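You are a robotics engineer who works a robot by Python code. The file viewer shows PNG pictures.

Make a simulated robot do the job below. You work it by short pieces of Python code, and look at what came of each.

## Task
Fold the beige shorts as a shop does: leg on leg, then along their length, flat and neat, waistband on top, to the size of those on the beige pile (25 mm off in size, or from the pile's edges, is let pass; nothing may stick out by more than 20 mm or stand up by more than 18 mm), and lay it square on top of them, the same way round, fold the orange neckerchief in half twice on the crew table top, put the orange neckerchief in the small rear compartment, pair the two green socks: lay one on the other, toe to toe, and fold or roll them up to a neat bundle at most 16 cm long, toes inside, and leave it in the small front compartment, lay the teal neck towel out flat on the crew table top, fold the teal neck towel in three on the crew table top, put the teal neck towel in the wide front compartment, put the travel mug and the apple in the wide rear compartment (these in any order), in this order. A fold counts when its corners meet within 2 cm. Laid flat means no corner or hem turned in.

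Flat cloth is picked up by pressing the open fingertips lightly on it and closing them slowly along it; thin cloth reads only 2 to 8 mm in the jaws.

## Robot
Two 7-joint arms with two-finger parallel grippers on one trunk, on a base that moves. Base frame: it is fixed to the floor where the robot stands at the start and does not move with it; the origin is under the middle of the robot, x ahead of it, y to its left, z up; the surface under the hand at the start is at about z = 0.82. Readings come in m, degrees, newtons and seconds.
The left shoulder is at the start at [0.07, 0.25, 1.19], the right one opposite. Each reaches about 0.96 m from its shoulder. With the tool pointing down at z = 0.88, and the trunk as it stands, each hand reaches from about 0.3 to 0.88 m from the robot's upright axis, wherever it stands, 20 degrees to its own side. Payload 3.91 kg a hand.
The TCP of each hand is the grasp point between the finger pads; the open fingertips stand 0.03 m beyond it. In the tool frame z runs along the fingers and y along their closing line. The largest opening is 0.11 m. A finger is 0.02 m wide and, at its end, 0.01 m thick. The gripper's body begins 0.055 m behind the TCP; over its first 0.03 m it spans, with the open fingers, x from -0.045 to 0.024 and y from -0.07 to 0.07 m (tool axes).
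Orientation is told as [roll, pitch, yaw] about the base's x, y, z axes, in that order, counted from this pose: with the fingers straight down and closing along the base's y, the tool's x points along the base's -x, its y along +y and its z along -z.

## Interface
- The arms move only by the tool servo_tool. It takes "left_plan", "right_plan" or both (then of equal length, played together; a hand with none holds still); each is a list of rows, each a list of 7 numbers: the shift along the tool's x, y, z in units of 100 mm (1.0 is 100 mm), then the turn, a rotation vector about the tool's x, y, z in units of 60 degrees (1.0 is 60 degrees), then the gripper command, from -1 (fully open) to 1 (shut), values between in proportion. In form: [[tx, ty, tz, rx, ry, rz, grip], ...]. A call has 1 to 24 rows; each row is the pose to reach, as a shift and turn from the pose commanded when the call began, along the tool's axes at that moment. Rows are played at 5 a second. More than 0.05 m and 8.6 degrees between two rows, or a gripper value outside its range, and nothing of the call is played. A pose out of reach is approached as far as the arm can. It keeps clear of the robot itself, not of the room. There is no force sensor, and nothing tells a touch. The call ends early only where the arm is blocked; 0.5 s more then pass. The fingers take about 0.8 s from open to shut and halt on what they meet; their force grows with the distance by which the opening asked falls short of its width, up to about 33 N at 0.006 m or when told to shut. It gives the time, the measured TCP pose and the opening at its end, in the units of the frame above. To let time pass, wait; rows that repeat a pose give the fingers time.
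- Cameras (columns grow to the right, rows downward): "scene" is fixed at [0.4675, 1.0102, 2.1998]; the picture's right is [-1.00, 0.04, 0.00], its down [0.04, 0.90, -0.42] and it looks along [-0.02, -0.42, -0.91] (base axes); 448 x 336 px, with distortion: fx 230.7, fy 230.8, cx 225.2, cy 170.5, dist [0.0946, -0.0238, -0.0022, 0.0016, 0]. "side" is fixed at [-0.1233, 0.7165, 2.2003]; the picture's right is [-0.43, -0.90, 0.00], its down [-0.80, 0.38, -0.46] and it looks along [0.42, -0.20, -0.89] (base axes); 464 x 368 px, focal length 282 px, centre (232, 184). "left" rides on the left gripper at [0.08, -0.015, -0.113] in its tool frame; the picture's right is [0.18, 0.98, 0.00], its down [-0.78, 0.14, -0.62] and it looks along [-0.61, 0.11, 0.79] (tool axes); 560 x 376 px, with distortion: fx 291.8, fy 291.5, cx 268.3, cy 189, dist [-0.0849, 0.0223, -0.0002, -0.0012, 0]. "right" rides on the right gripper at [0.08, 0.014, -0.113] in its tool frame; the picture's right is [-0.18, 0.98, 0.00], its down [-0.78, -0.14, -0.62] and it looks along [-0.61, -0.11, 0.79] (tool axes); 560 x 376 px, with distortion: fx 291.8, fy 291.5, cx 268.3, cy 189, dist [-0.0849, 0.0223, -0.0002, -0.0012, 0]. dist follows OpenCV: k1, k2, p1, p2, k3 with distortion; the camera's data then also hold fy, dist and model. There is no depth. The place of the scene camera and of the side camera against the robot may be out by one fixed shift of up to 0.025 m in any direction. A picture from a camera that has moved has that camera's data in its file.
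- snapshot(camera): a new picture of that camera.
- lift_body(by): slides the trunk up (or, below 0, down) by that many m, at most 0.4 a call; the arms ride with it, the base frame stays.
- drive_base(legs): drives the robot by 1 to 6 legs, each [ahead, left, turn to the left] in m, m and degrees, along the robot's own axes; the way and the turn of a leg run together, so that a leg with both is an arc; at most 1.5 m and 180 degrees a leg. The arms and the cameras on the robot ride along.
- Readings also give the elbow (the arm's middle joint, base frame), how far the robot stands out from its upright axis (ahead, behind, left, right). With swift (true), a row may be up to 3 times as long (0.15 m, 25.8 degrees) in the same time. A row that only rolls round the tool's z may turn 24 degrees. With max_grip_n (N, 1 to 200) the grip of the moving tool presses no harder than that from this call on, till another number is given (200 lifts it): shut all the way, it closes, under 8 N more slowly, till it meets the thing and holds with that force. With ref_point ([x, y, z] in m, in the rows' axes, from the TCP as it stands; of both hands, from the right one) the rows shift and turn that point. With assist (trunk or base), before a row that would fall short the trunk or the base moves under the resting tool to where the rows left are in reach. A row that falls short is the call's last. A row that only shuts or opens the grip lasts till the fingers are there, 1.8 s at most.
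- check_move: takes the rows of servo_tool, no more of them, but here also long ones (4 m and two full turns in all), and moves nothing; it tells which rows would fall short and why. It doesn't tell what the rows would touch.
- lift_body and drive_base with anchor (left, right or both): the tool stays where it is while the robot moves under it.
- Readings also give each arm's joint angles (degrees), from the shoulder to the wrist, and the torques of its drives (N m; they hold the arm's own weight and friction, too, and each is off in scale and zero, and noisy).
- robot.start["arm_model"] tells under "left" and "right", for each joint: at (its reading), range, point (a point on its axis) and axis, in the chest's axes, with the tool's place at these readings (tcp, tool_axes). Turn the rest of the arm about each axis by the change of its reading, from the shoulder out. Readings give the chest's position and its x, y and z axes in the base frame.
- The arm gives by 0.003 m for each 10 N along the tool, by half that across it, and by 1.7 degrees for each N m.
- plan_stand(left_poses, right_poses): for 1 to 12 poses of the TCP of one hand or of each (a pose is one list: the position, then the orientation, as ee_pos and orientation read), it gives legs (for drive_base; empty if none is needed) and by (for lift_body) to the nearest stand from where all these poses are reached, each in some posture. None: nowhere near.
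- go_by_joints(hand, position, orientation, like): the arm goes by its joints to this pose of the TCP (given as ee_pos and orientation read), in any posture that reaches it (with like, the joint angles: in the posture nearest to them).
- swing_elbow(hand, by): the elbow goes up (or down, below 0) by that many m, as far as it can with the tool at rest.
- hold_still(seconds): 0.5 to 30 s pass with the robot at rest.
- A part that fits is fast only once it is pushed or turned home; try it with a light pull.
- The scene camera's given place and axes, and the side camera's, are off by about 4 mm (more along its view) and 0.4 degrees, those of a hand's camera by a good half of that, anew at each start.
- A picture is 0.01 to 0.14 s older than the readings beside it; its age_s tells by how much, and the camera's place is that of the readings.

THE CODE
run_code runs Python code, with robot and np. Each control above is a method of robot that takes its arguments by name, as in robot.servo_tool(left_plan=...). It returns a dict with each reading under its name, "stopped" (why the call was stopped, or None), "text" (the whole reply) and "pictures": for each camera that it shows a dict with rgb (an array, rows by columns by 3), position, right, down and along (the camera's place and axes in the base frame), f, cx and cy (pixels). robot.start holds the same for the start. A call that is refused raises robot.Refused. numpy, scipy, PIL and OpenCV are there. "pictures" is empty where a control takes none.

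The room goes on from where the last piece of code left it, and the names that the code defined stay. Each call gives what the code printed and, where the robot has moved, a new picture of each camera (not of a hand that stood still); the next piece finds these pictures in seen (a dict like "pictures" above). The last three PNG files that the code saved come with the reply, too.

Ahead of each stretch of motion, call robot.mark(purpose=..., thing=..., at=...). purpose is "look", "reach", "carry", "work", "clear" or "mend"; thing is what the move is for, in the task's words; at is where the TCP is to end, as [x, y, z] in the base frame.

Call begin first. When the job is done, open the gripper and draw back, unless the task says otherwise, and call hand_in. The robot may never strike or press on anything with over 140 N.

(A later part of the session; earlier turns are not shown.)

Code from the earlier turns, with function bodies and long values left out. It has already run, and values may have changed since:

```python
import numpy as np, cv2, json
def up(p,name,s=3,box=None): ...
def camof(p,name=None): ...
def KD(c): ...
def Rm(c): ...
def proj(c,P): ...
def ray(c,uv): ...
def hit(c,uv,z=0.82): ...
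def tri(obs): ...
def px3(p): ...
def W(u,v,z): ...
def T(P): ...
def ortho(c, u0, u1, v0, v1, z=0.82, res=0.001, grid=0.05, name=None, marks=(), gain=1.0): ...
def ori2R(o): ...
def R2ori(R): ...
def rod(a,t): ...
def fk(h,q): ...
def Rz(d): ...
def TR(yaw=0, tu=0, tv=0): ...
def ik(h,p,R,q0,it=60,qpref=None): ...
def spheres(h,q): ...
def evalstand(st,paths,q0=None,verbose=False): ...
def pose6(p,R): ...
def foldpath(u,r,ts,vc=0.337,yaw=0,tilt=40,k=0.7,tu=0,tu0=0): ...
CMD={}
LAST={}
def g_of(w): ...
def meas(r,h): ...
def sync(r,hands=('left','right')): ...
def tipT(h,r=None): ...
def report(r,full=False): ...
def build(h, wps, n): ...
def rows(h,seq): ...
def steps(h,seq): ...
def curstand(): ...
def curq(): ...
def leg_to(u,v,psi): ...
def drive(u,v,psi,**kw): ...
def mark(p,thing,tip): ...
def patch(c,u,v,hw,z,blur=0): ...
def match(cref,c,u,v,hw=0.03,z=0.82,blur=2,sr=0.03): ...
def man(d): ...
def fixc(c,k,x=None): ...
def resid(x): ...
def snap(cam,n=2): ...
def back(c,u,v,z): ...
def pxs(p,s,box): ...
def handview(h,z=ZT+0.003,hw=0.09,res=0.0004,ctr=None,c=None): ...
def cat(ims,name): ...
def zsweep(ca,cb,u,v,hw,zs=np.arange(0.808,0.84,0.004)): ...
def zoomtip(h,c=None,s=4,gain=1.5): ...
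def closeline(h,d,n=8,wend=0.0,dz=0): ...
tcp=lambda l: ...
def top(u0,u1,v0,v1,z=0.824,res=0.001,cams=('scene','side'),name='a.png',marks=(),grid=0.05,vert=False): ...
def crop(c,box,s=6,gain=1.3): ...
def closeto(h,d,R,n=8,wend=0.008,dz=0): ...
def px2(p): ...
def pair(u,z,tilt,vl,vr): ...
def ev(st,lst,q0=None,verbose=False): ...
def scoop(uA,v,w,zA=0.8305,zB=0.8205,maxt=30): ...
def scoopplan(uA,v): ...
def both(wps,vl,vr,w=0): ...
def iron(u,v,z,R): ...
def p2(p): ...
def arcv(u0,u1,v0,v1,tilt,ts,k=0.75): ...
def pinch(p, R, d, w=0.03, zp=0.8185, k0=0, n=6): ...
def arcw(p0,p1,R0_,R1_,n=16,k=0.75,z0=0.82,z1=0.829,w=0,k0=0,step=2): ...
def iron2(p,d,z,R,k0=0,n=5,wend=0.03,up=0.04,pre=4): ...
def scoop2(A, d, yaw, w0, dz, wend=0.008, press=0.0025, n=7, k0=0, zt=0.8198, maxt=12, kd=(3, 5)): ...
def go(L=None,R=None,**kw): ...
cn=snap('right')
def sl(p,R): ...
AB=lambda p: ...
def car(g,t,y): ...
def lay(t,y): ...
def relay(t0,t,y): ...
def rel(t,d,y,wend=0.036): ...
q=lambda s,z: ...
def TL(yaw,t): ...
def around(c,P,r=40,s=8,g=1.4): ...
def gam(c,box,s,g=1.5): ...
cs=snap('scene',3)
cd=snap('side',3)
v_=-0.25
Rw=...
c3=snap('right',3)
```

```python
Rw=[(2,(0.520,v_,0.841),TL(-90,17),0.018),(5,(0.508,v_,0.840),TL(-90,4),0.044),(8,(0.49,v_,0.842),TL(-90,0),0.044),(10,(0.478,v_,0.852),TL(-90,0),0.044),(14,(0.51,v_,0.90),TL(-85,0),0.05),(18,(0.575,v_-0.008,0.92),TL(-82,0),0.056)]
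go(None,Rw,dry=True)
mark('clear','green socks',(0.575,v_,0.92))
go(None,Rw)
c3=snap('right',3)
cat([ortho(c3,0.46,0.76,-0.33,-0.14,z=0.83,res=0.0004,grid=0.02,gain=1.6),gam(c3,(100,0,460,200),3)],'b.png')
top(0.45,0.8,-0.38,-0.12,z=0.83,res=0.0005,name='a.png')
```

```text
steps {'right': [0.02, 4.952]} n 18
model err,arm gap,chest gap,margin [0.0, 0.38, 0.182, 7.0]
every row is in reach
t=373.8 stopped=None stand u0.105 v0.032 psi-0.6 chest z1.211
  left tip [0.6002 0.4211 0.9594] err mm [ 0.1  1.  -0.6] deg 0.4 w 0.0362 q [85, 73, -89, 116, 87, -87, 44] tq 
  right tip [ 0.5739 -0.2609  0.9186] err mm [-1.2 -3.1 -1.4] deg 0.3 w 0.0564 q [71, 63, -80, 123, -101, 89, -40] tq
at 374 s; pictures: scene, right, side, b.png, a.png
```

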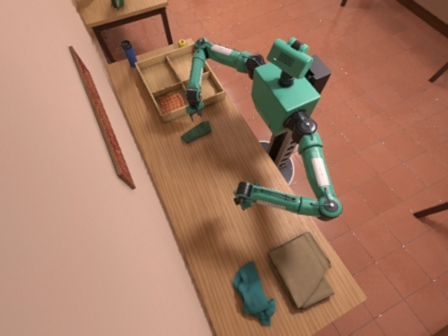

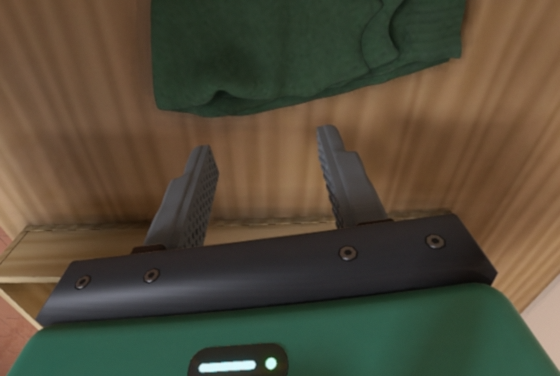

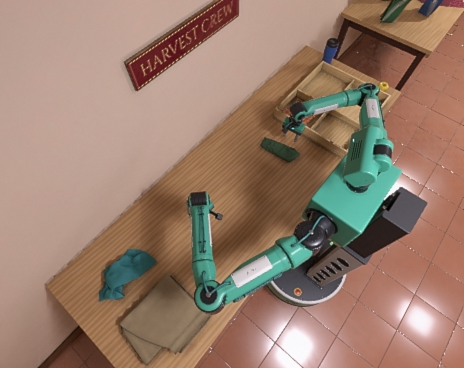

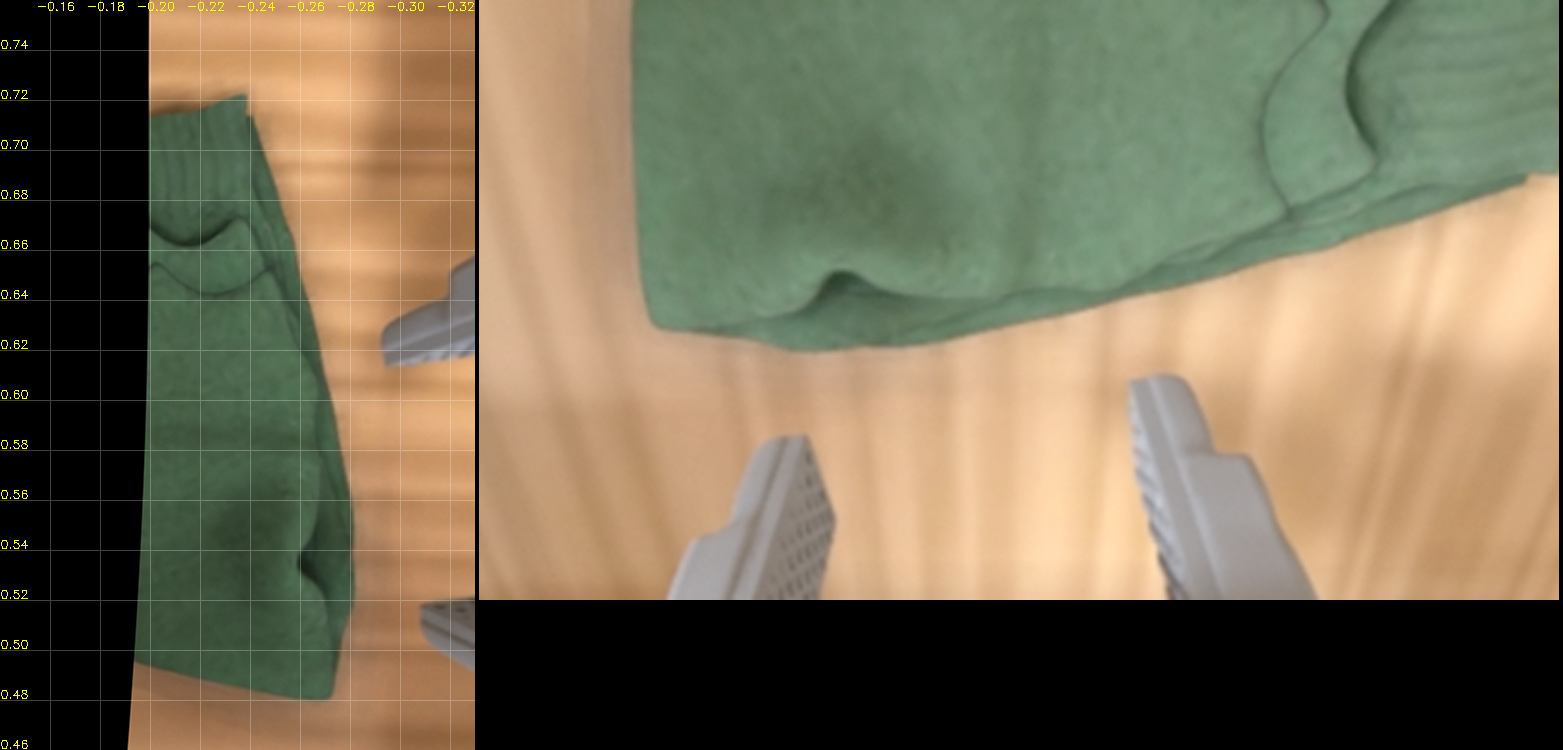

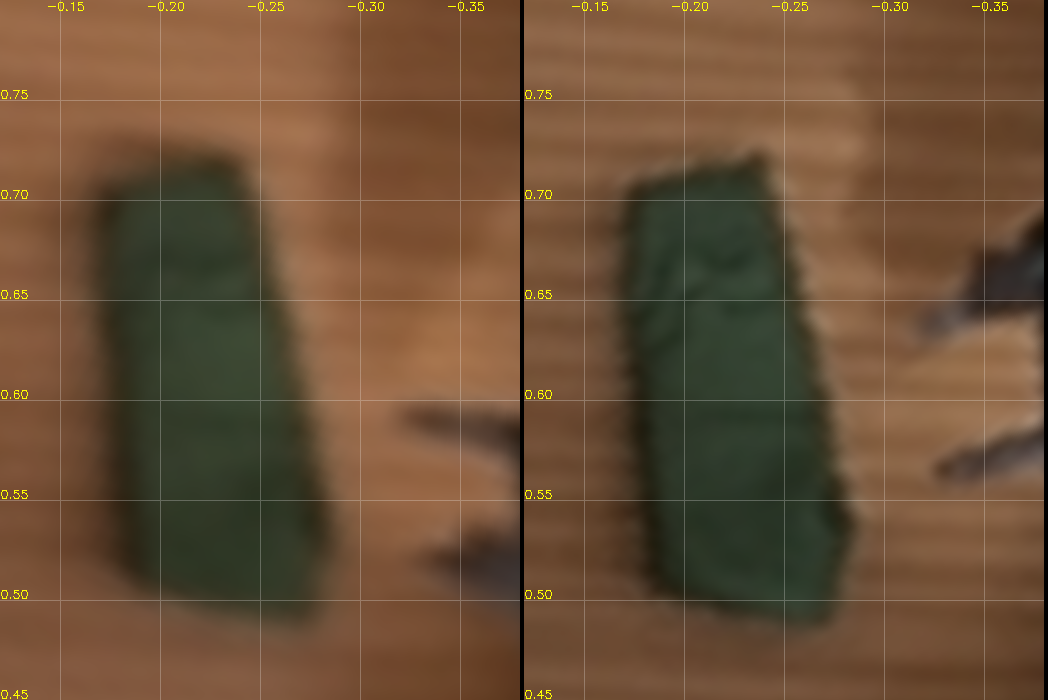

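```python
fb=np.array([0.996,-0.087]);A1=np.array([0.495,-0.226])+fb*0.034
Rw=scoop2(A1,-fb,-95,0.056,0.0095,wend=0.016,press=0.003,n=8,kd=(7,10),maxt=14)
Rw=[(4,(Rw[0][1][0]+0.008,Rw[0][1][1]-0.004,0.872),Rw[0][2],0.056)]+Rw
go(None,Rw,dry=True)
mark('reach','green socks',(*A1,0.824))
r=go(None,Rw)
c3=snap('right');cat([gam(c3,(130,0,480,220),3)],'b.png')
```

```text
steps {'right': [0.027, 5.426]} n 20
model err,arm gap,chest gap,margin [0.0, 0.38, 0.183, 8.0]
every row is in reach
t=382.7 stopped=None stand u0.105 v0.032 psi-0.6 chest z1.212
  left tip [0.6    0.4215 0.9595] err mm [-0.   1.4 -0.5] deg 0.3 w 0.0362 q [85, 73, -89, 116, 87, -87, 44] tq 
  right tip [ 0.5199 -0.2305  0.8253] err mm [-1.5 -2.2  0.8] deg 0.5 w 0.0084 q [57, 64, -88, 134, -134, 78, -10] tq
at 383 s; pictures: scene, right, side, b.png
```

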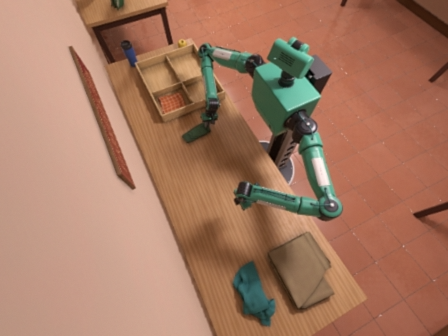

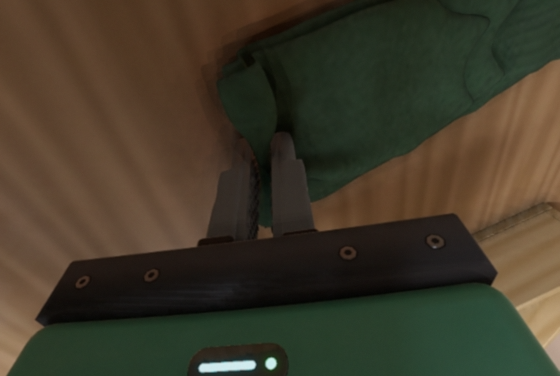

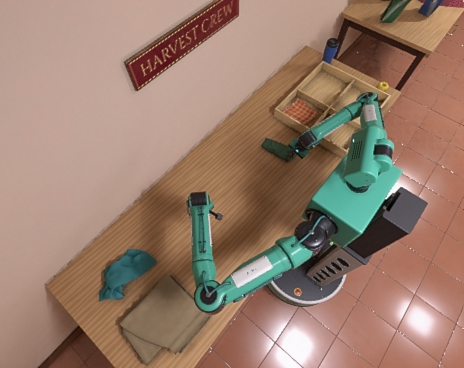

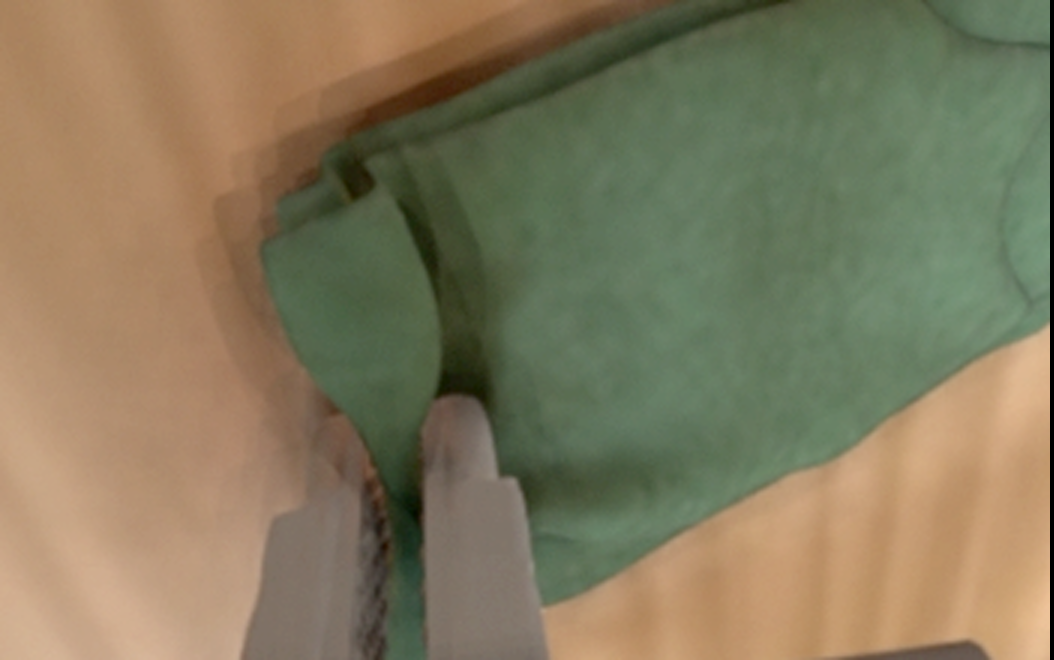

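```python
p0=tipT('right',LAST)[:2];p1=np.array([0.706,-0.202])
Rw=arcw(p0,p1,CMD['right'][1],TL(-78,-24),n=20,k=0.78,z0=0.827,z1=0.843)+[(21,None,None,0)]
go(None,Rw,dry=True)
mark('work','green socks',(*p1,0.843))
go(None,Rw)
c3=snap('right');cat([ortho(c3,0.56,0.78,-0.30,-0.13,z=0.835,res=0.0004,grid=0.02,gain=1.5),gam(c3,(100,0,460,220),3)],'b.png')
top(0.5,0.8,-0.35,-0.1,z=0.835,res=0.0005,name='a.png')
```

```text
steps {'right': [0.018, 3.341]} n 21
model err,arm gap,chest gap,margin [0.0, 0.38, 0.194, 10.0]
every row is in reach
t=387.2 stopped=None stand u0.105 v0.032 psi-0.6 chest z1.212
  left tip [0.6001 0.4214 0.9594] err mm [ 0.1  1.4 -0.6] deg 0.3 w 0.0362 q [85, 73, -89, 116, 87, -87, 44] tq 
  right tip [ 0.7054 -0.2037  0.8435] err mm [-0.8 -1.7  0.6] deg 0.4 w 0.0075 q [72, 33, -84, 75, -92, 102, -60] tq
at 387 s; pictures: scene, right, side, b.png, a.png
```

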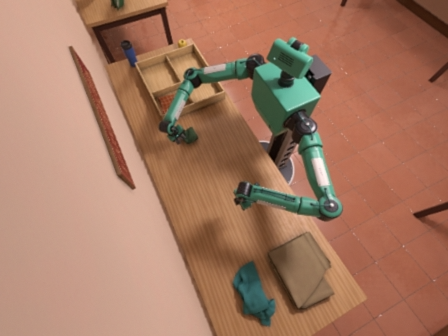

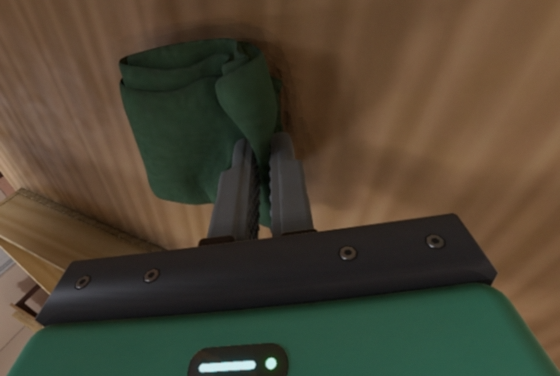

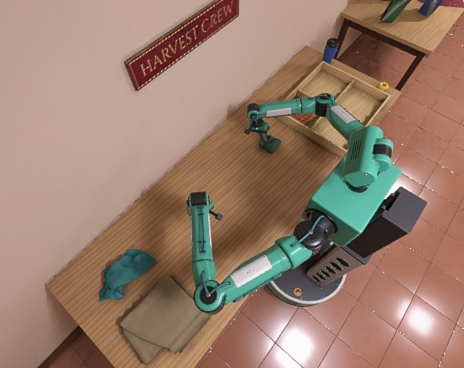

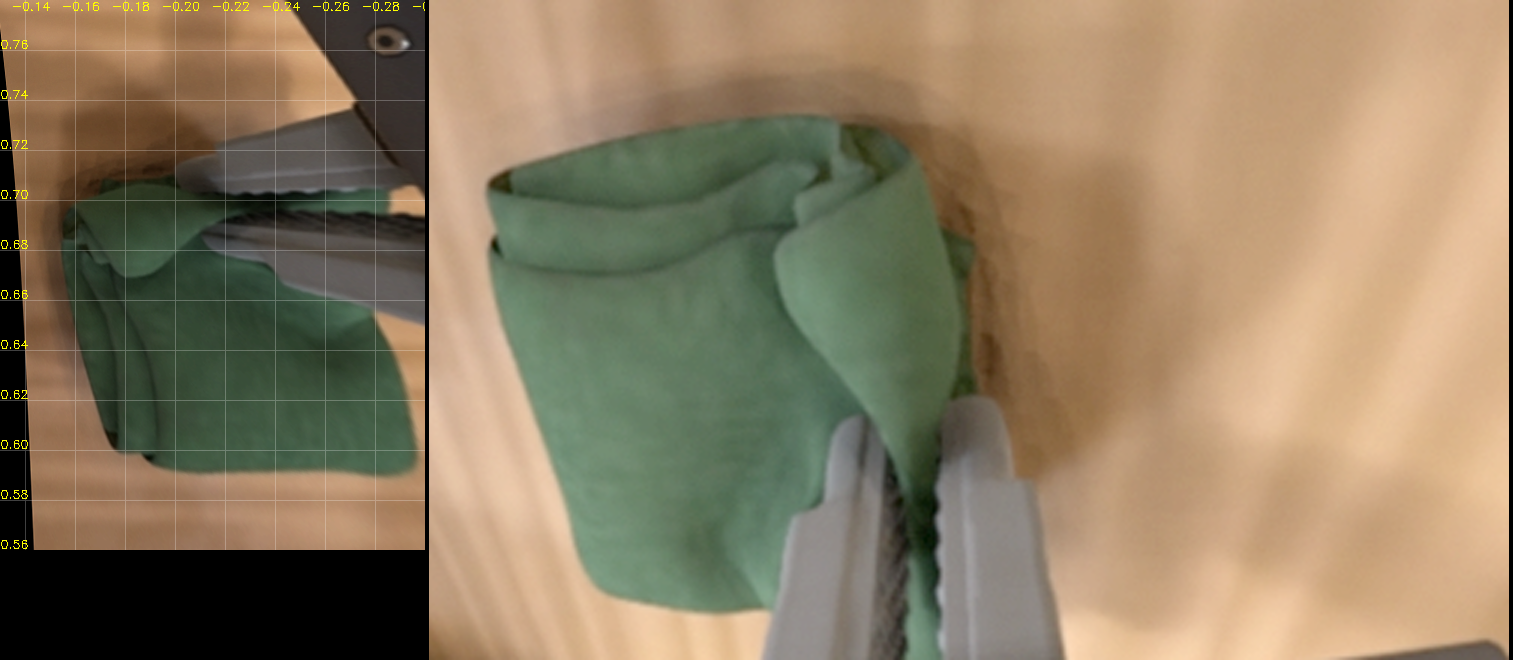

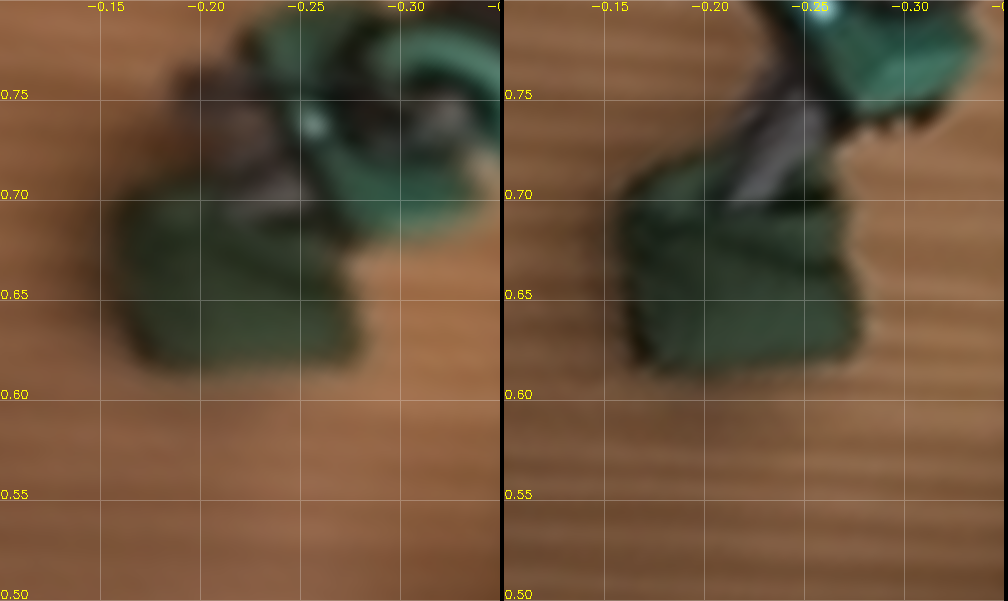

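```python
dd=np.array([0.985,0.17]);q=lambda s,z:(*(p1+dd*s),z)
Rw=[(2,q(0.006,0.844),TL(-78,-17),0.02),(5,q(0.018,0.846),TL(-79,-5),0.044),(8,q(0.038,0.846),TL(-80,0),0.046),(10,q(0.052,0.852),TL(-80,0),0.048),(14,q(0.035,0.895),TL(-84,0),0.056),(18,(0.675,-0.205,0.91),TL(-88,0),0.058)]
mark('clear','green socks',(0.675,-0.205,0.91))
go(None,Rw)
c3=snap('right');cat([ortho(c3,0.58,0.78,-0.30,-0.13,z=0.845,res=0.0004,grid=0.02,gain=1.5),gam(c3,(100,0,460,220),3)],'b.png')
top(0.5,0.8,-0.35,-0.1,z=0.84,res=0.0005,name='a.png')
```

```text
t=391.3 stopped=None stand u0.105 v0.032 psi-0.6 chest z1.212
  left tip [0.6005 0.4214 0.9591] err mm [ 0.5  1.3 -0.9] deg 0.3 w 0.0362 q [85, 73, -89, 116, 87, -87, 44] tq 
  right tip [ 0.6745 -0.207   0.9099] err mm [-0.6 -1.9 -0.1] deg 0.2 w 0.0575 q [72, 48, -79, 105, -102, 91, -37] tq
at 391 s; pictures: scene, right, side, b.png, a.png
```

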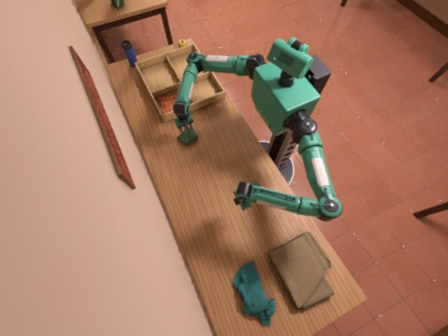

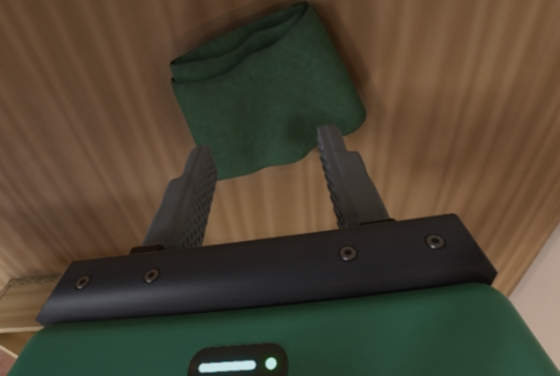

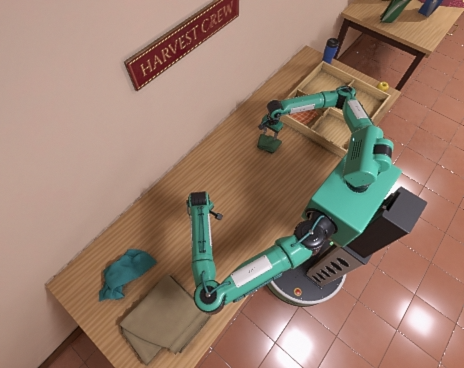

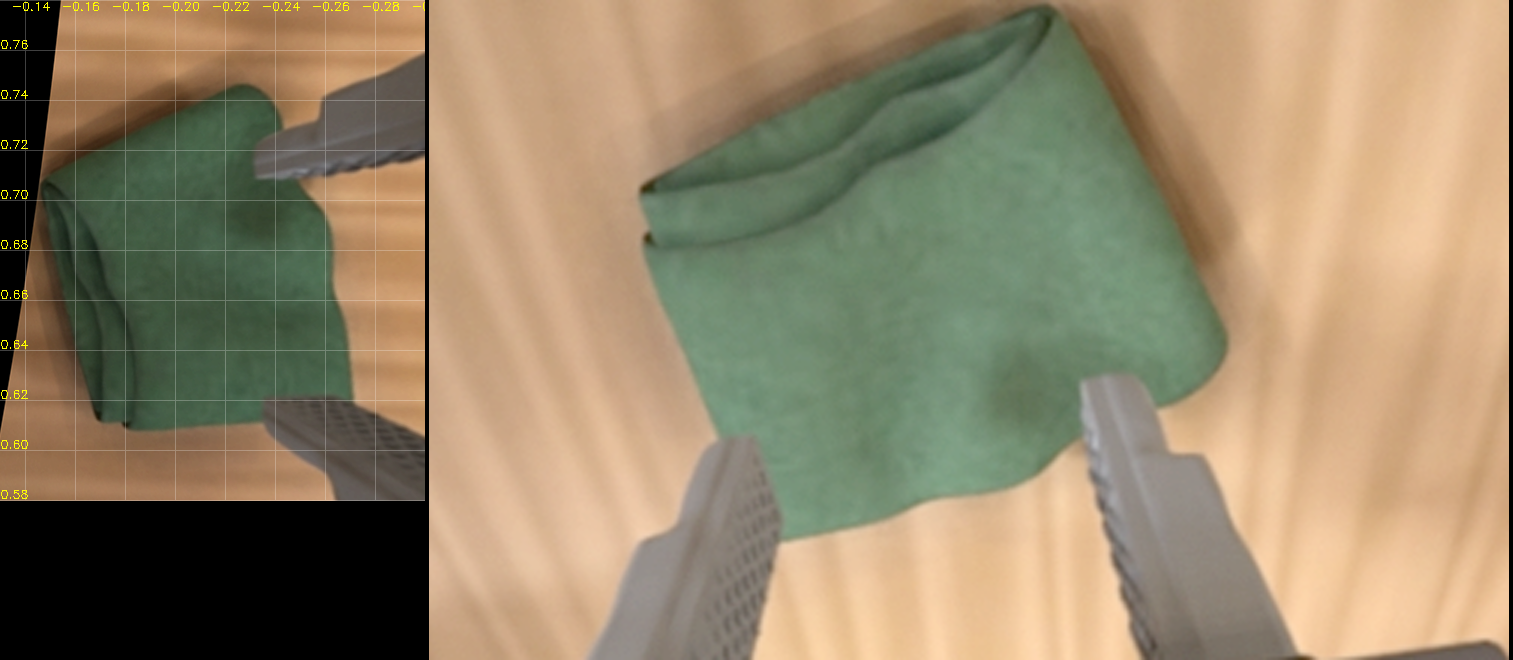

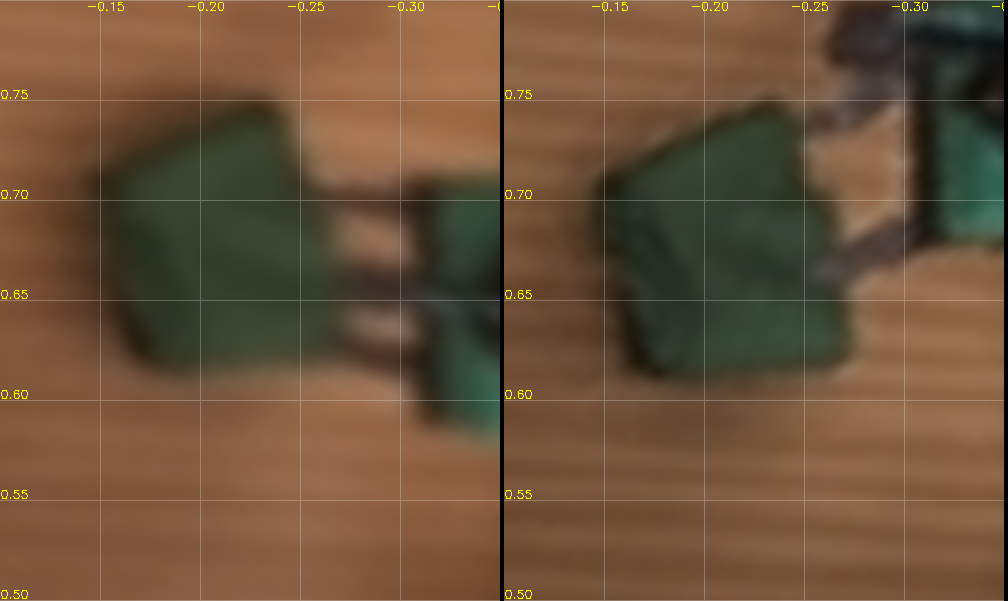

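```python
A2=np.array([0.650,-0.216])
Rw=scoop2(A2,(-1,0),-89,0.058,0.016,wend=0.022,press=0.003,n=8,kd=(7,10),maxt=20)
p=Rw[0][1]
Rw=[(4,(p[0]+0.003,p[1]+0.002,0.88),TL(-89,12),0.058)]+Rw
go(None,Rw,dry=True)
mark('reach','green socks',(*A2,0.828))
go(None,Rw)
c3=snap('right');cat([gam(c3,(130,0,480,220),3)],'b.png')
```

```text
steps {'right': [0.019, 3.53]} n 20
model err,arm gap,chest gap,margin [0.0, 0.38, 0.263, 25.0]
every row is in reach
t=396.0 stopped=None stand u0.105 v0.032 psi-0.6 chest z1.212
  left tip [0.6    0.4213 0.9595] err mm [-0.1  1.3 -0.5] deg 0.3 w 0.0362 q [85, 73, -89, 116, 87, -87, 44] tq 
  right tip [ 0.6394 -0.2185  0.8327] err mm [-0.5 -2.6  3.6] deg 0.5 w 0.0117 q [62, 56, -85, 120, -132, 73, -23] tq
at 397 s; pictures: scene, right, side, b.png
```

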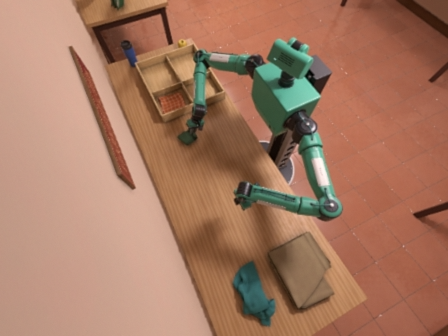

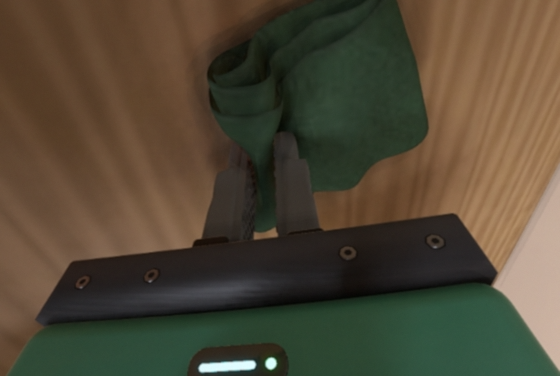

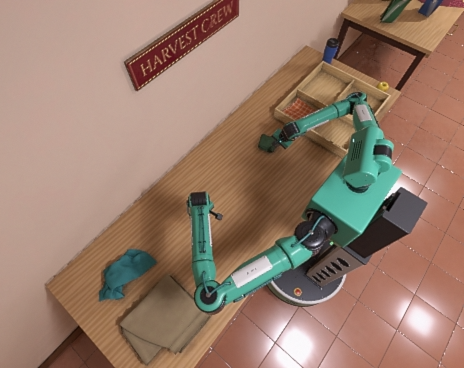

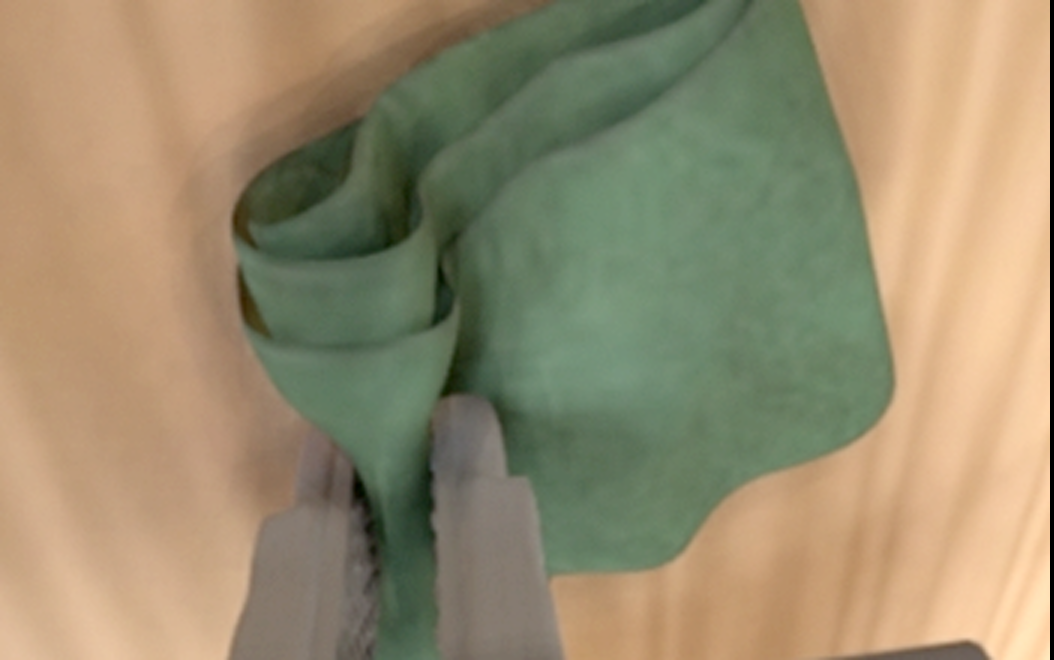

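```python
v_=-0.535
Rw=[(4,(0.637,-0.222,0.89),TL(-90,22),0),(9,(0.62,-0.29,0.985),TL(-90,26),0),(14,(0.585,-0.45,1.01),TL(-90,30),0),(18,(0.545,-0.528,0.985),TL(-90,33),0),
    (21,(0.505,v_,0.945),TL(-90,35),0),(24,(0.462,v_,0.912),TL(-90,33),0),(27,(0.42,v_,0.882),TL(-90,27),0),(30,(0.392,v_,0.860),TL(-90,20),0),(33,(0.380,v_,0.848),TL(-90,14),0),(34,None,None,0)]
go(None,Rw,dry=True)
mark('carry','green socks',(0.38,v_,0.848))
go(None,Rw)
c3=snap('right');cat([gam(c3,(130,0,480,220),3)],'b.png')
cs=snap('scene',3);cd=snap('side',3)
cat([around(c,(0.43,-0.525,0.86)) for c in(cs,cd)],'a.png')
```

```text
steps {'right': [0.038, 2.513]} n 34
model err,arm gap,chest gap,margin [0.0, 0.38, 0.265, 14.0]
every row is in reach
t=404.8 stopped=None stand u0.105 v0.032 psi-0.6 chest z1.211
  left tip [0.6005 0.42   0.9601] err mm [ 0.4 -0.1  0.1] deg 0.4 w 0.0362 q [85, 73, -89, 116, 87, -87, 44] tq 
  right tip [ 0.3799 -0.5368  0.8476] err mm [-0.3 -1.9 -0.5] deg 0.5 w 0.0109 q [58, 116, -99, 126, -107, 38, -73] tq
at 405 s; pictures: scene, right, side, b.png, a.png
```

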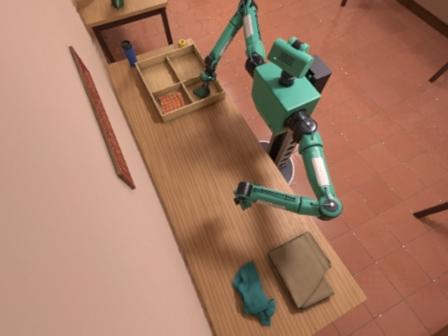

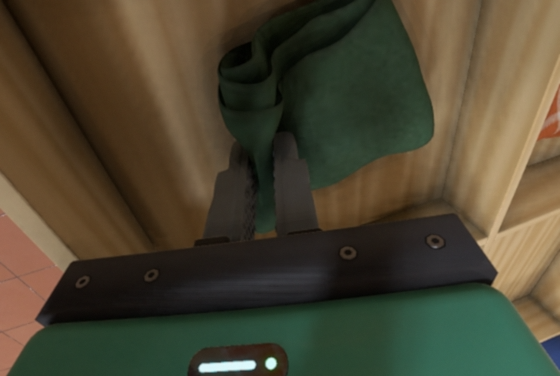

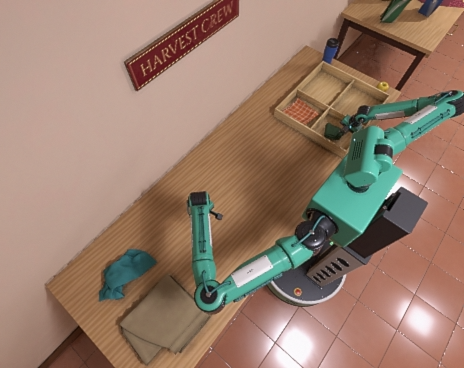

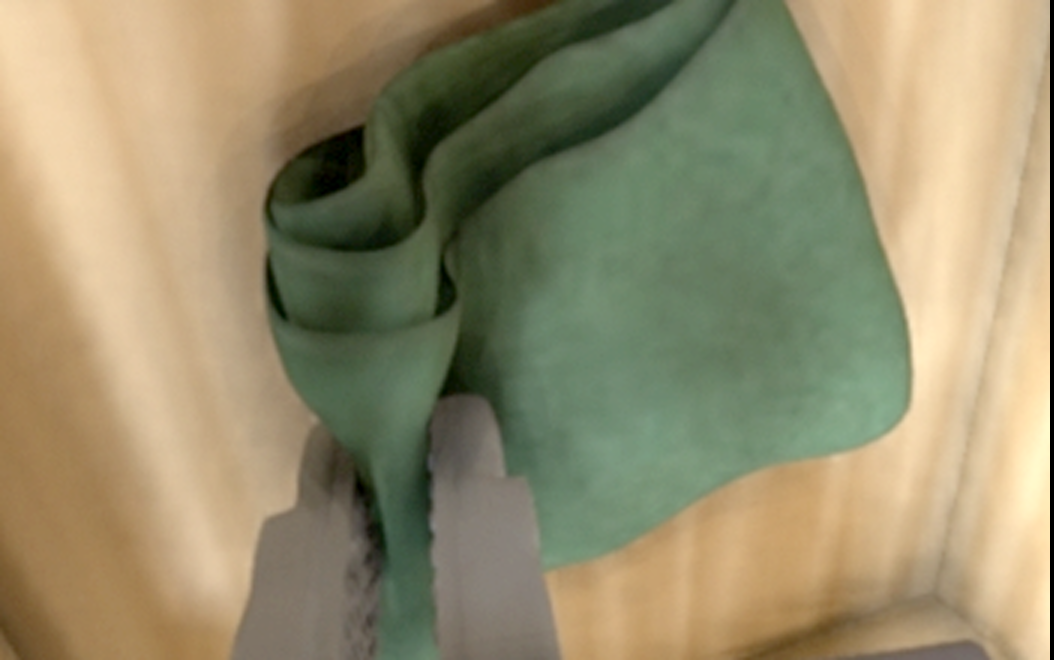

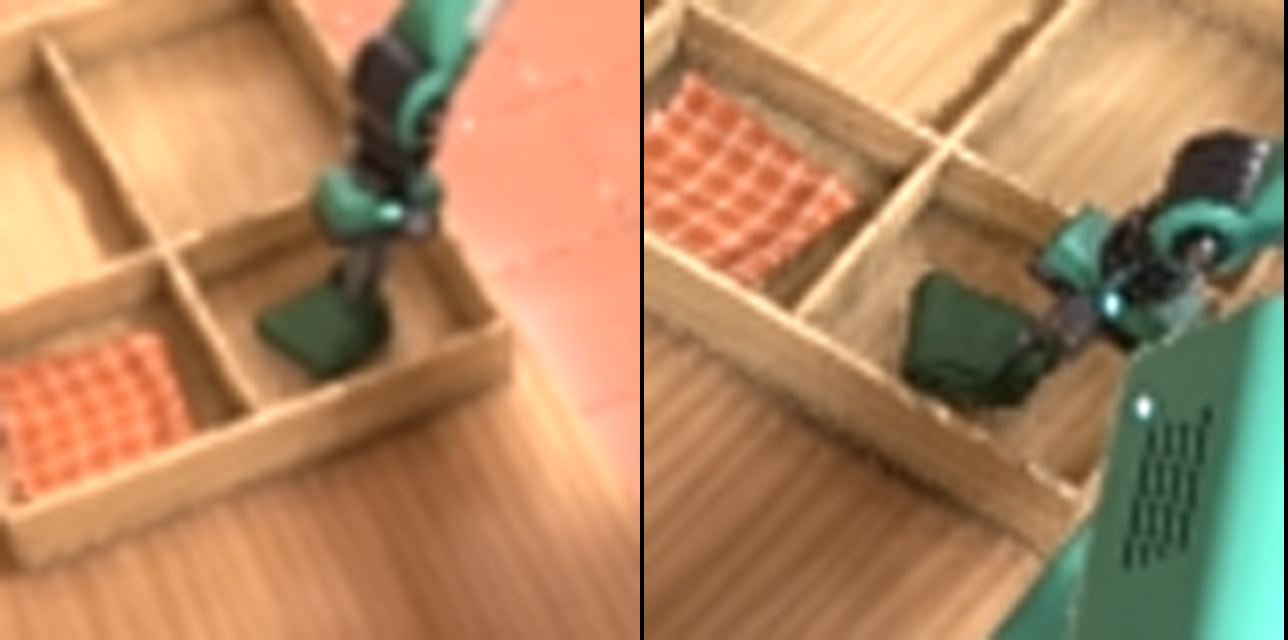

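```python
Rw=[(2,(0.376,v_,0.849),TL(-90,9),0.02),(5,(0.363,v_,0.851),TL(-90,2),0.046),(8,(0.356,v_,0.864),TL(-90,0),0.046),(12,(0.366,v_,0.905),TL(-90,0),0.05),(16,(0.43,v_+0.02,0.95),TL(-90,0),0.06)]
mark('clear','green socks',(0.43,v_+0.02,0.95))
go(None,Rw)
c3=snap('right',4);cat([ortho(c3,0.30,0.54,-0.65,-0.42,z=0.852,res=0.0004,grid=0.02,gain=1.4),gam(c3,(110,0,410,200),3)],'b.png')
cs=snap('scene',3);cd=snap('side',3)
cat([around(c,(0.43,-0.525,0.86)) for c in(cs,cd)],'a.png')
```

```text
t=408.9 stopped=None stand u0.105 v0.032 psi-0.6 chest z1.211
  left tip [0.6004 0.4199 0.9602] err mm [ 0.3 -0.3  0.2] deg 0.4 w 0.0362 q [85, 73, -89, 116, 87, -87, 44] tq 
  right tip [ 0.4296 -0.5165  0.9471] err mm [-0.5 -1.5 -2.9] deg 0.2 w 0.0596 q [60, 108, -74, 124, -90, 74, -73] tq
at 409 s; pictures: scene, right, side, b.png, a.png
```

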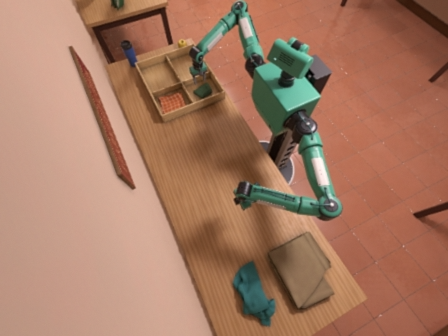

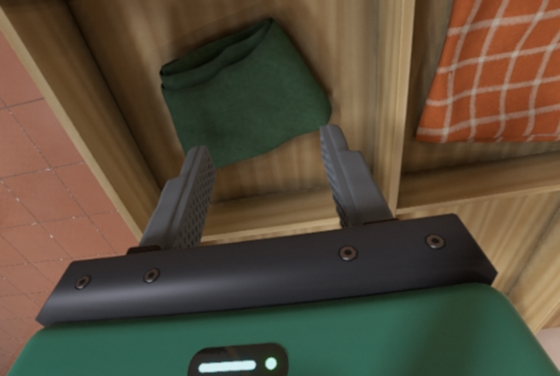

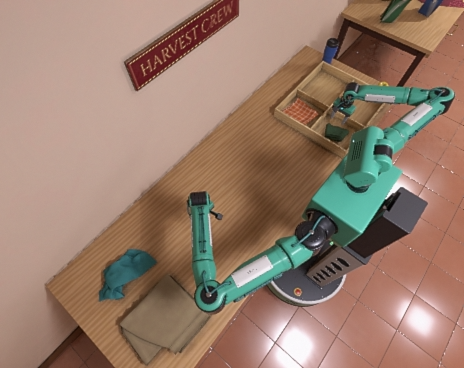

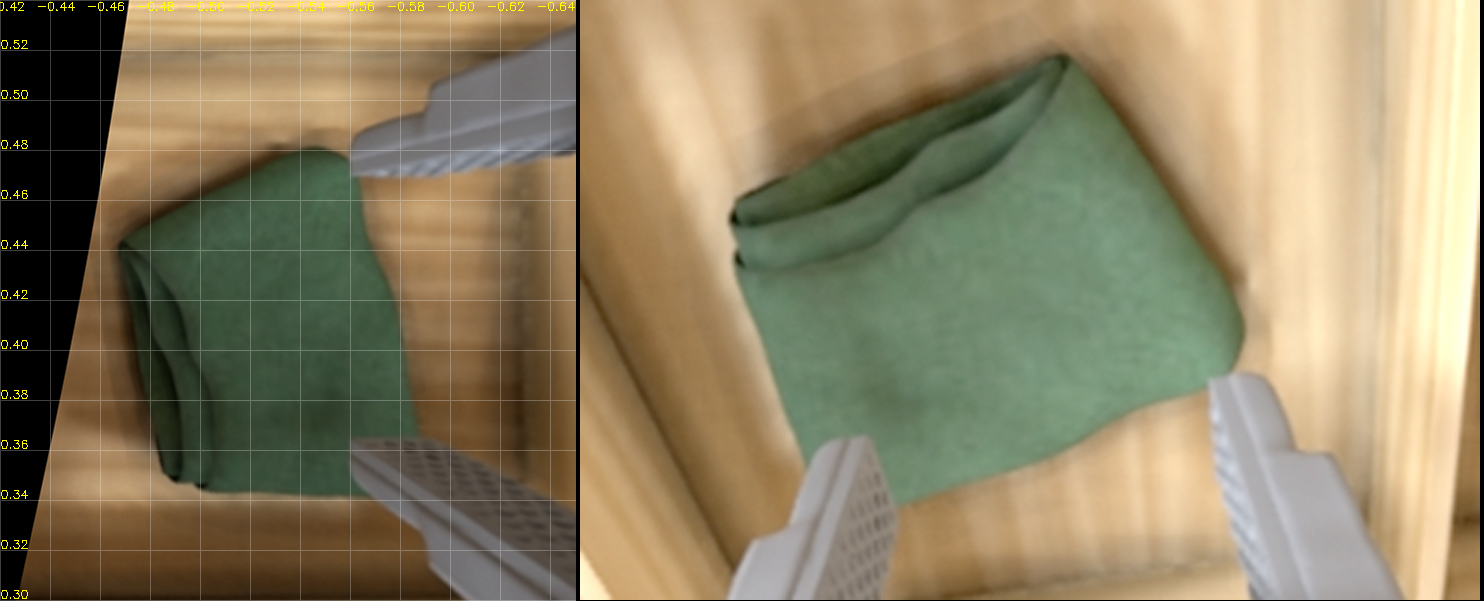

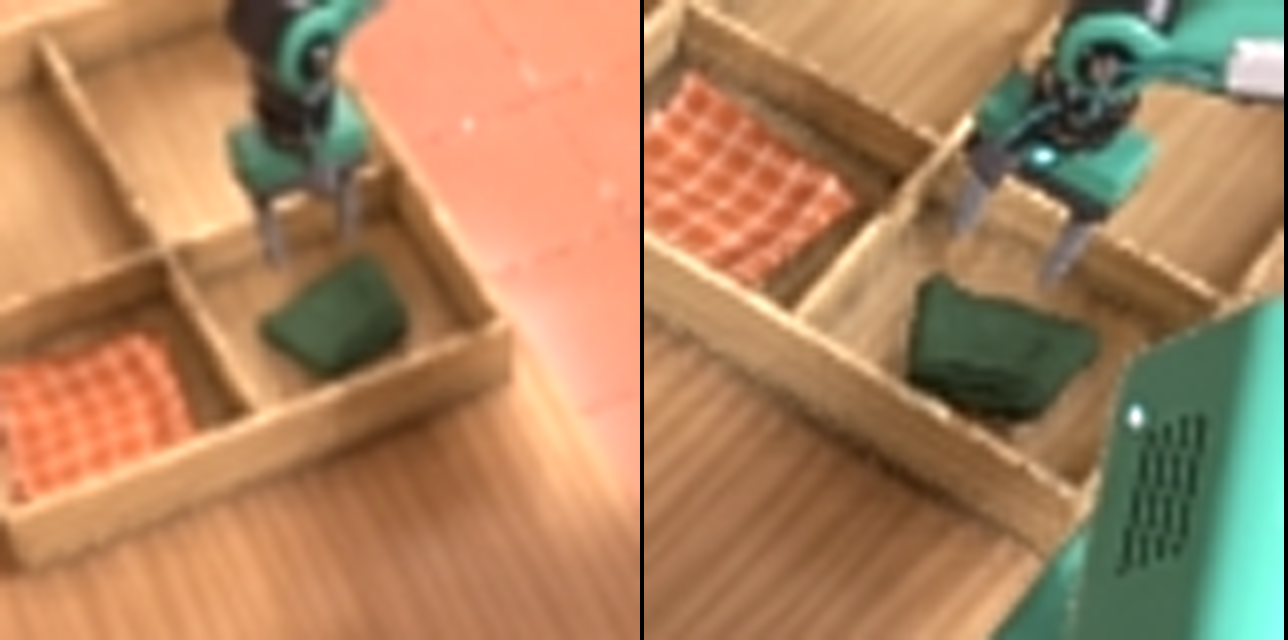

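```python
Rw=[(5,(0.58,-0.50,0.95),TL(-90,0),0.03),(11,(0.735,-0.485,0.915),TL(-90,0),0.0)]
mark('look','orange neckerchief',(0.735,-0.485,0.915))
go(None,Rw)
cA=snap('right',5);print(T(cA['position']))
cat([ortho(c,0.66,0.79,-0.53,-0.41,z=0.838,res=0.0002,grid=0.01,gain=1.2) for c in(cA,cn)],'b.png')
cat([crop(cA,(120,0,400,170),4,1.2)],'a.png')
```

```text
t=411.5 stopped=None stand u0.105 v0.032 psi-0.6 chest z1.211
  left tip [0.6005 0.42   0.9601] err mm [ 0.5 -0.1  0.1] deg 0.4 w 0.0362 q [85, 73, -89, 116, 87, -87, 44] tq 
  right tip [ 0.7335 -0.486   0.9132] err mm [-1.6 -1.1 -1.8] deg 0.4 w 0.0 q [68, 62, -69, 78, -100, 89, -76] tq 
[ 0.748  -0.4099  1.0563]
at 412 s; pictures: scene, right, side, b.png, a.png
```

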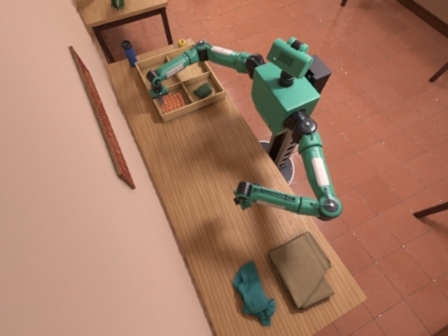

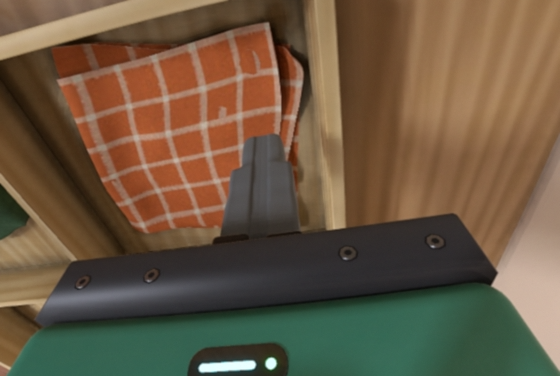

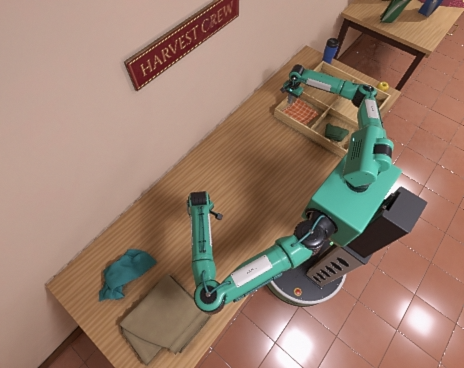

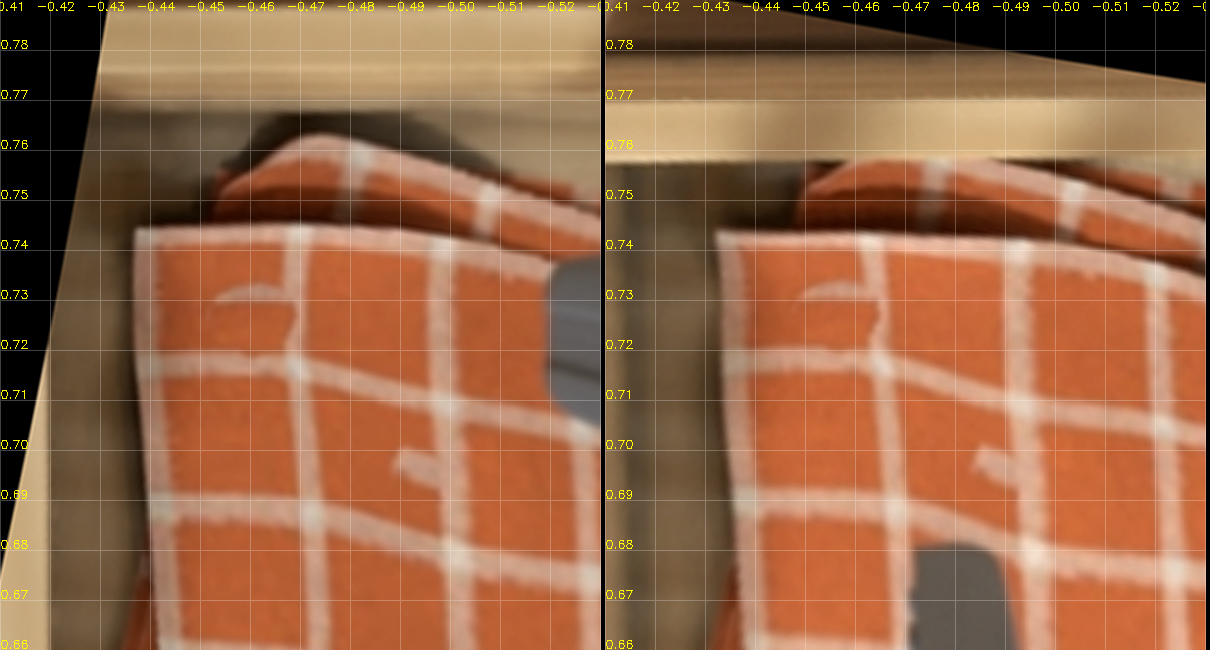

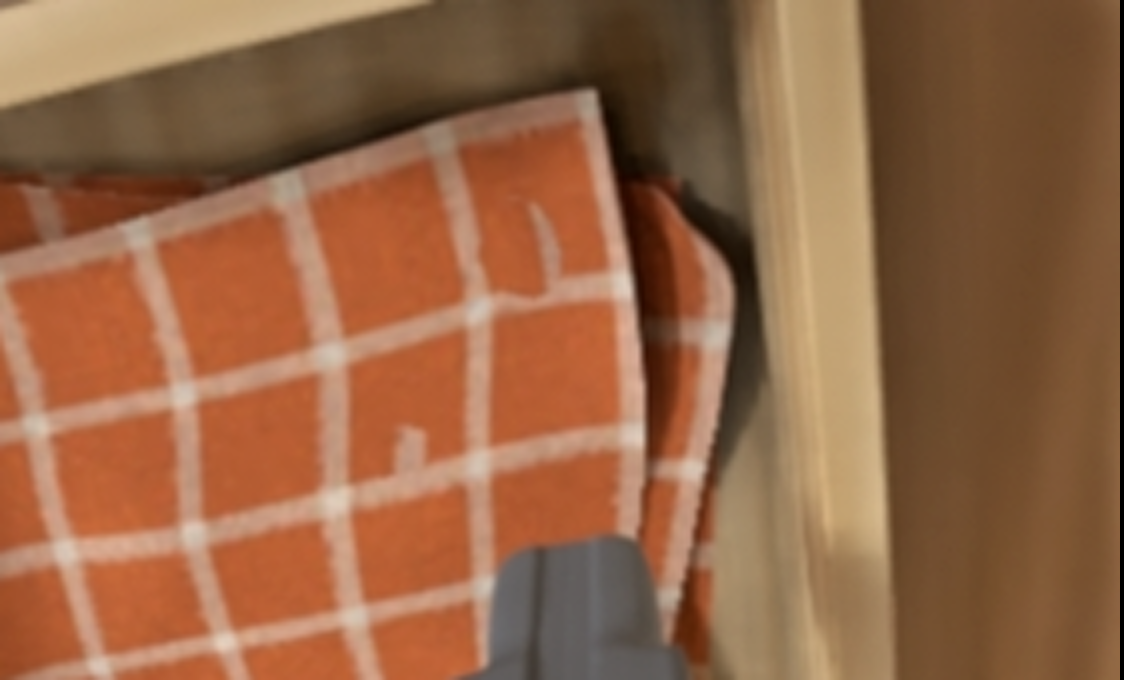

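```python
pv=np.array([0.585,-0.50]);c0=np.array([0.682,-0.487]);z_=0.8335
def rp(a):
    t=np.radians(a);d=c0-pv;return pv+np.array([d[0]*np.cos(t)-d[1]*np.sin(t),d[0]*np.sin(t)+d[1]*np.cos(t)])
Rw=[(5,(*c0,0.865),TL(-90,0),0.056),(8,(*c0,z_+0.004),TL(-90,0),0.056),(10,(*c0,z_),TL(-90,0),0.056)]+[(10+2*i,(*rp(3*i),z_),TL(-90+3*i,0),0.056) for i in range(1,5)]
e=rp(12);Rw+=[(20,None,None,None),(24,(*e,0.868),TL(-78,0),0.056),(29,(0.715,-0.487,0.915),TL(-88,0),0.056)]
go(None,Rw,dry=True)
mark('mend','orange neckerchief',(*e,z_))
go(None,Rw)
cB=snap('right',5)
cat([ortho(cB,0.55,0.79,-0.64,-0.40,z=0.838,res=0.0003,grid=0.02,gain=1.2)],'b.png')
cat([crop(cB,(120,0,400,170),4,1.2)],'a.png')
```

```text
steps {'right': [0.018, 2.661]} n 29
model err,arm gap,chest gap,margin [0.0, 0.38, 0.325, 26.0]
every row is in reach
t=418.1 stopped=None stand u0.105 v0.032 psi-0.6 chest z1.212
  left tip [0.6004 0.4199 0.9601] err mm [ 0.4 -0.2  0.1] deg 0.4 w 0.0362 q [85, 73, -89, 116, 87, -87, 44] tq 
  right tip [ 0.7151 -0.4887  0.9137] err mm [-0.1 -1.8 -1.3] deg 0.4 w 0.056 q [68, 64, -69, 82, -99, 88, -76] tq
at 418 s; pictures: scene, right, side, b.png, a.png
```

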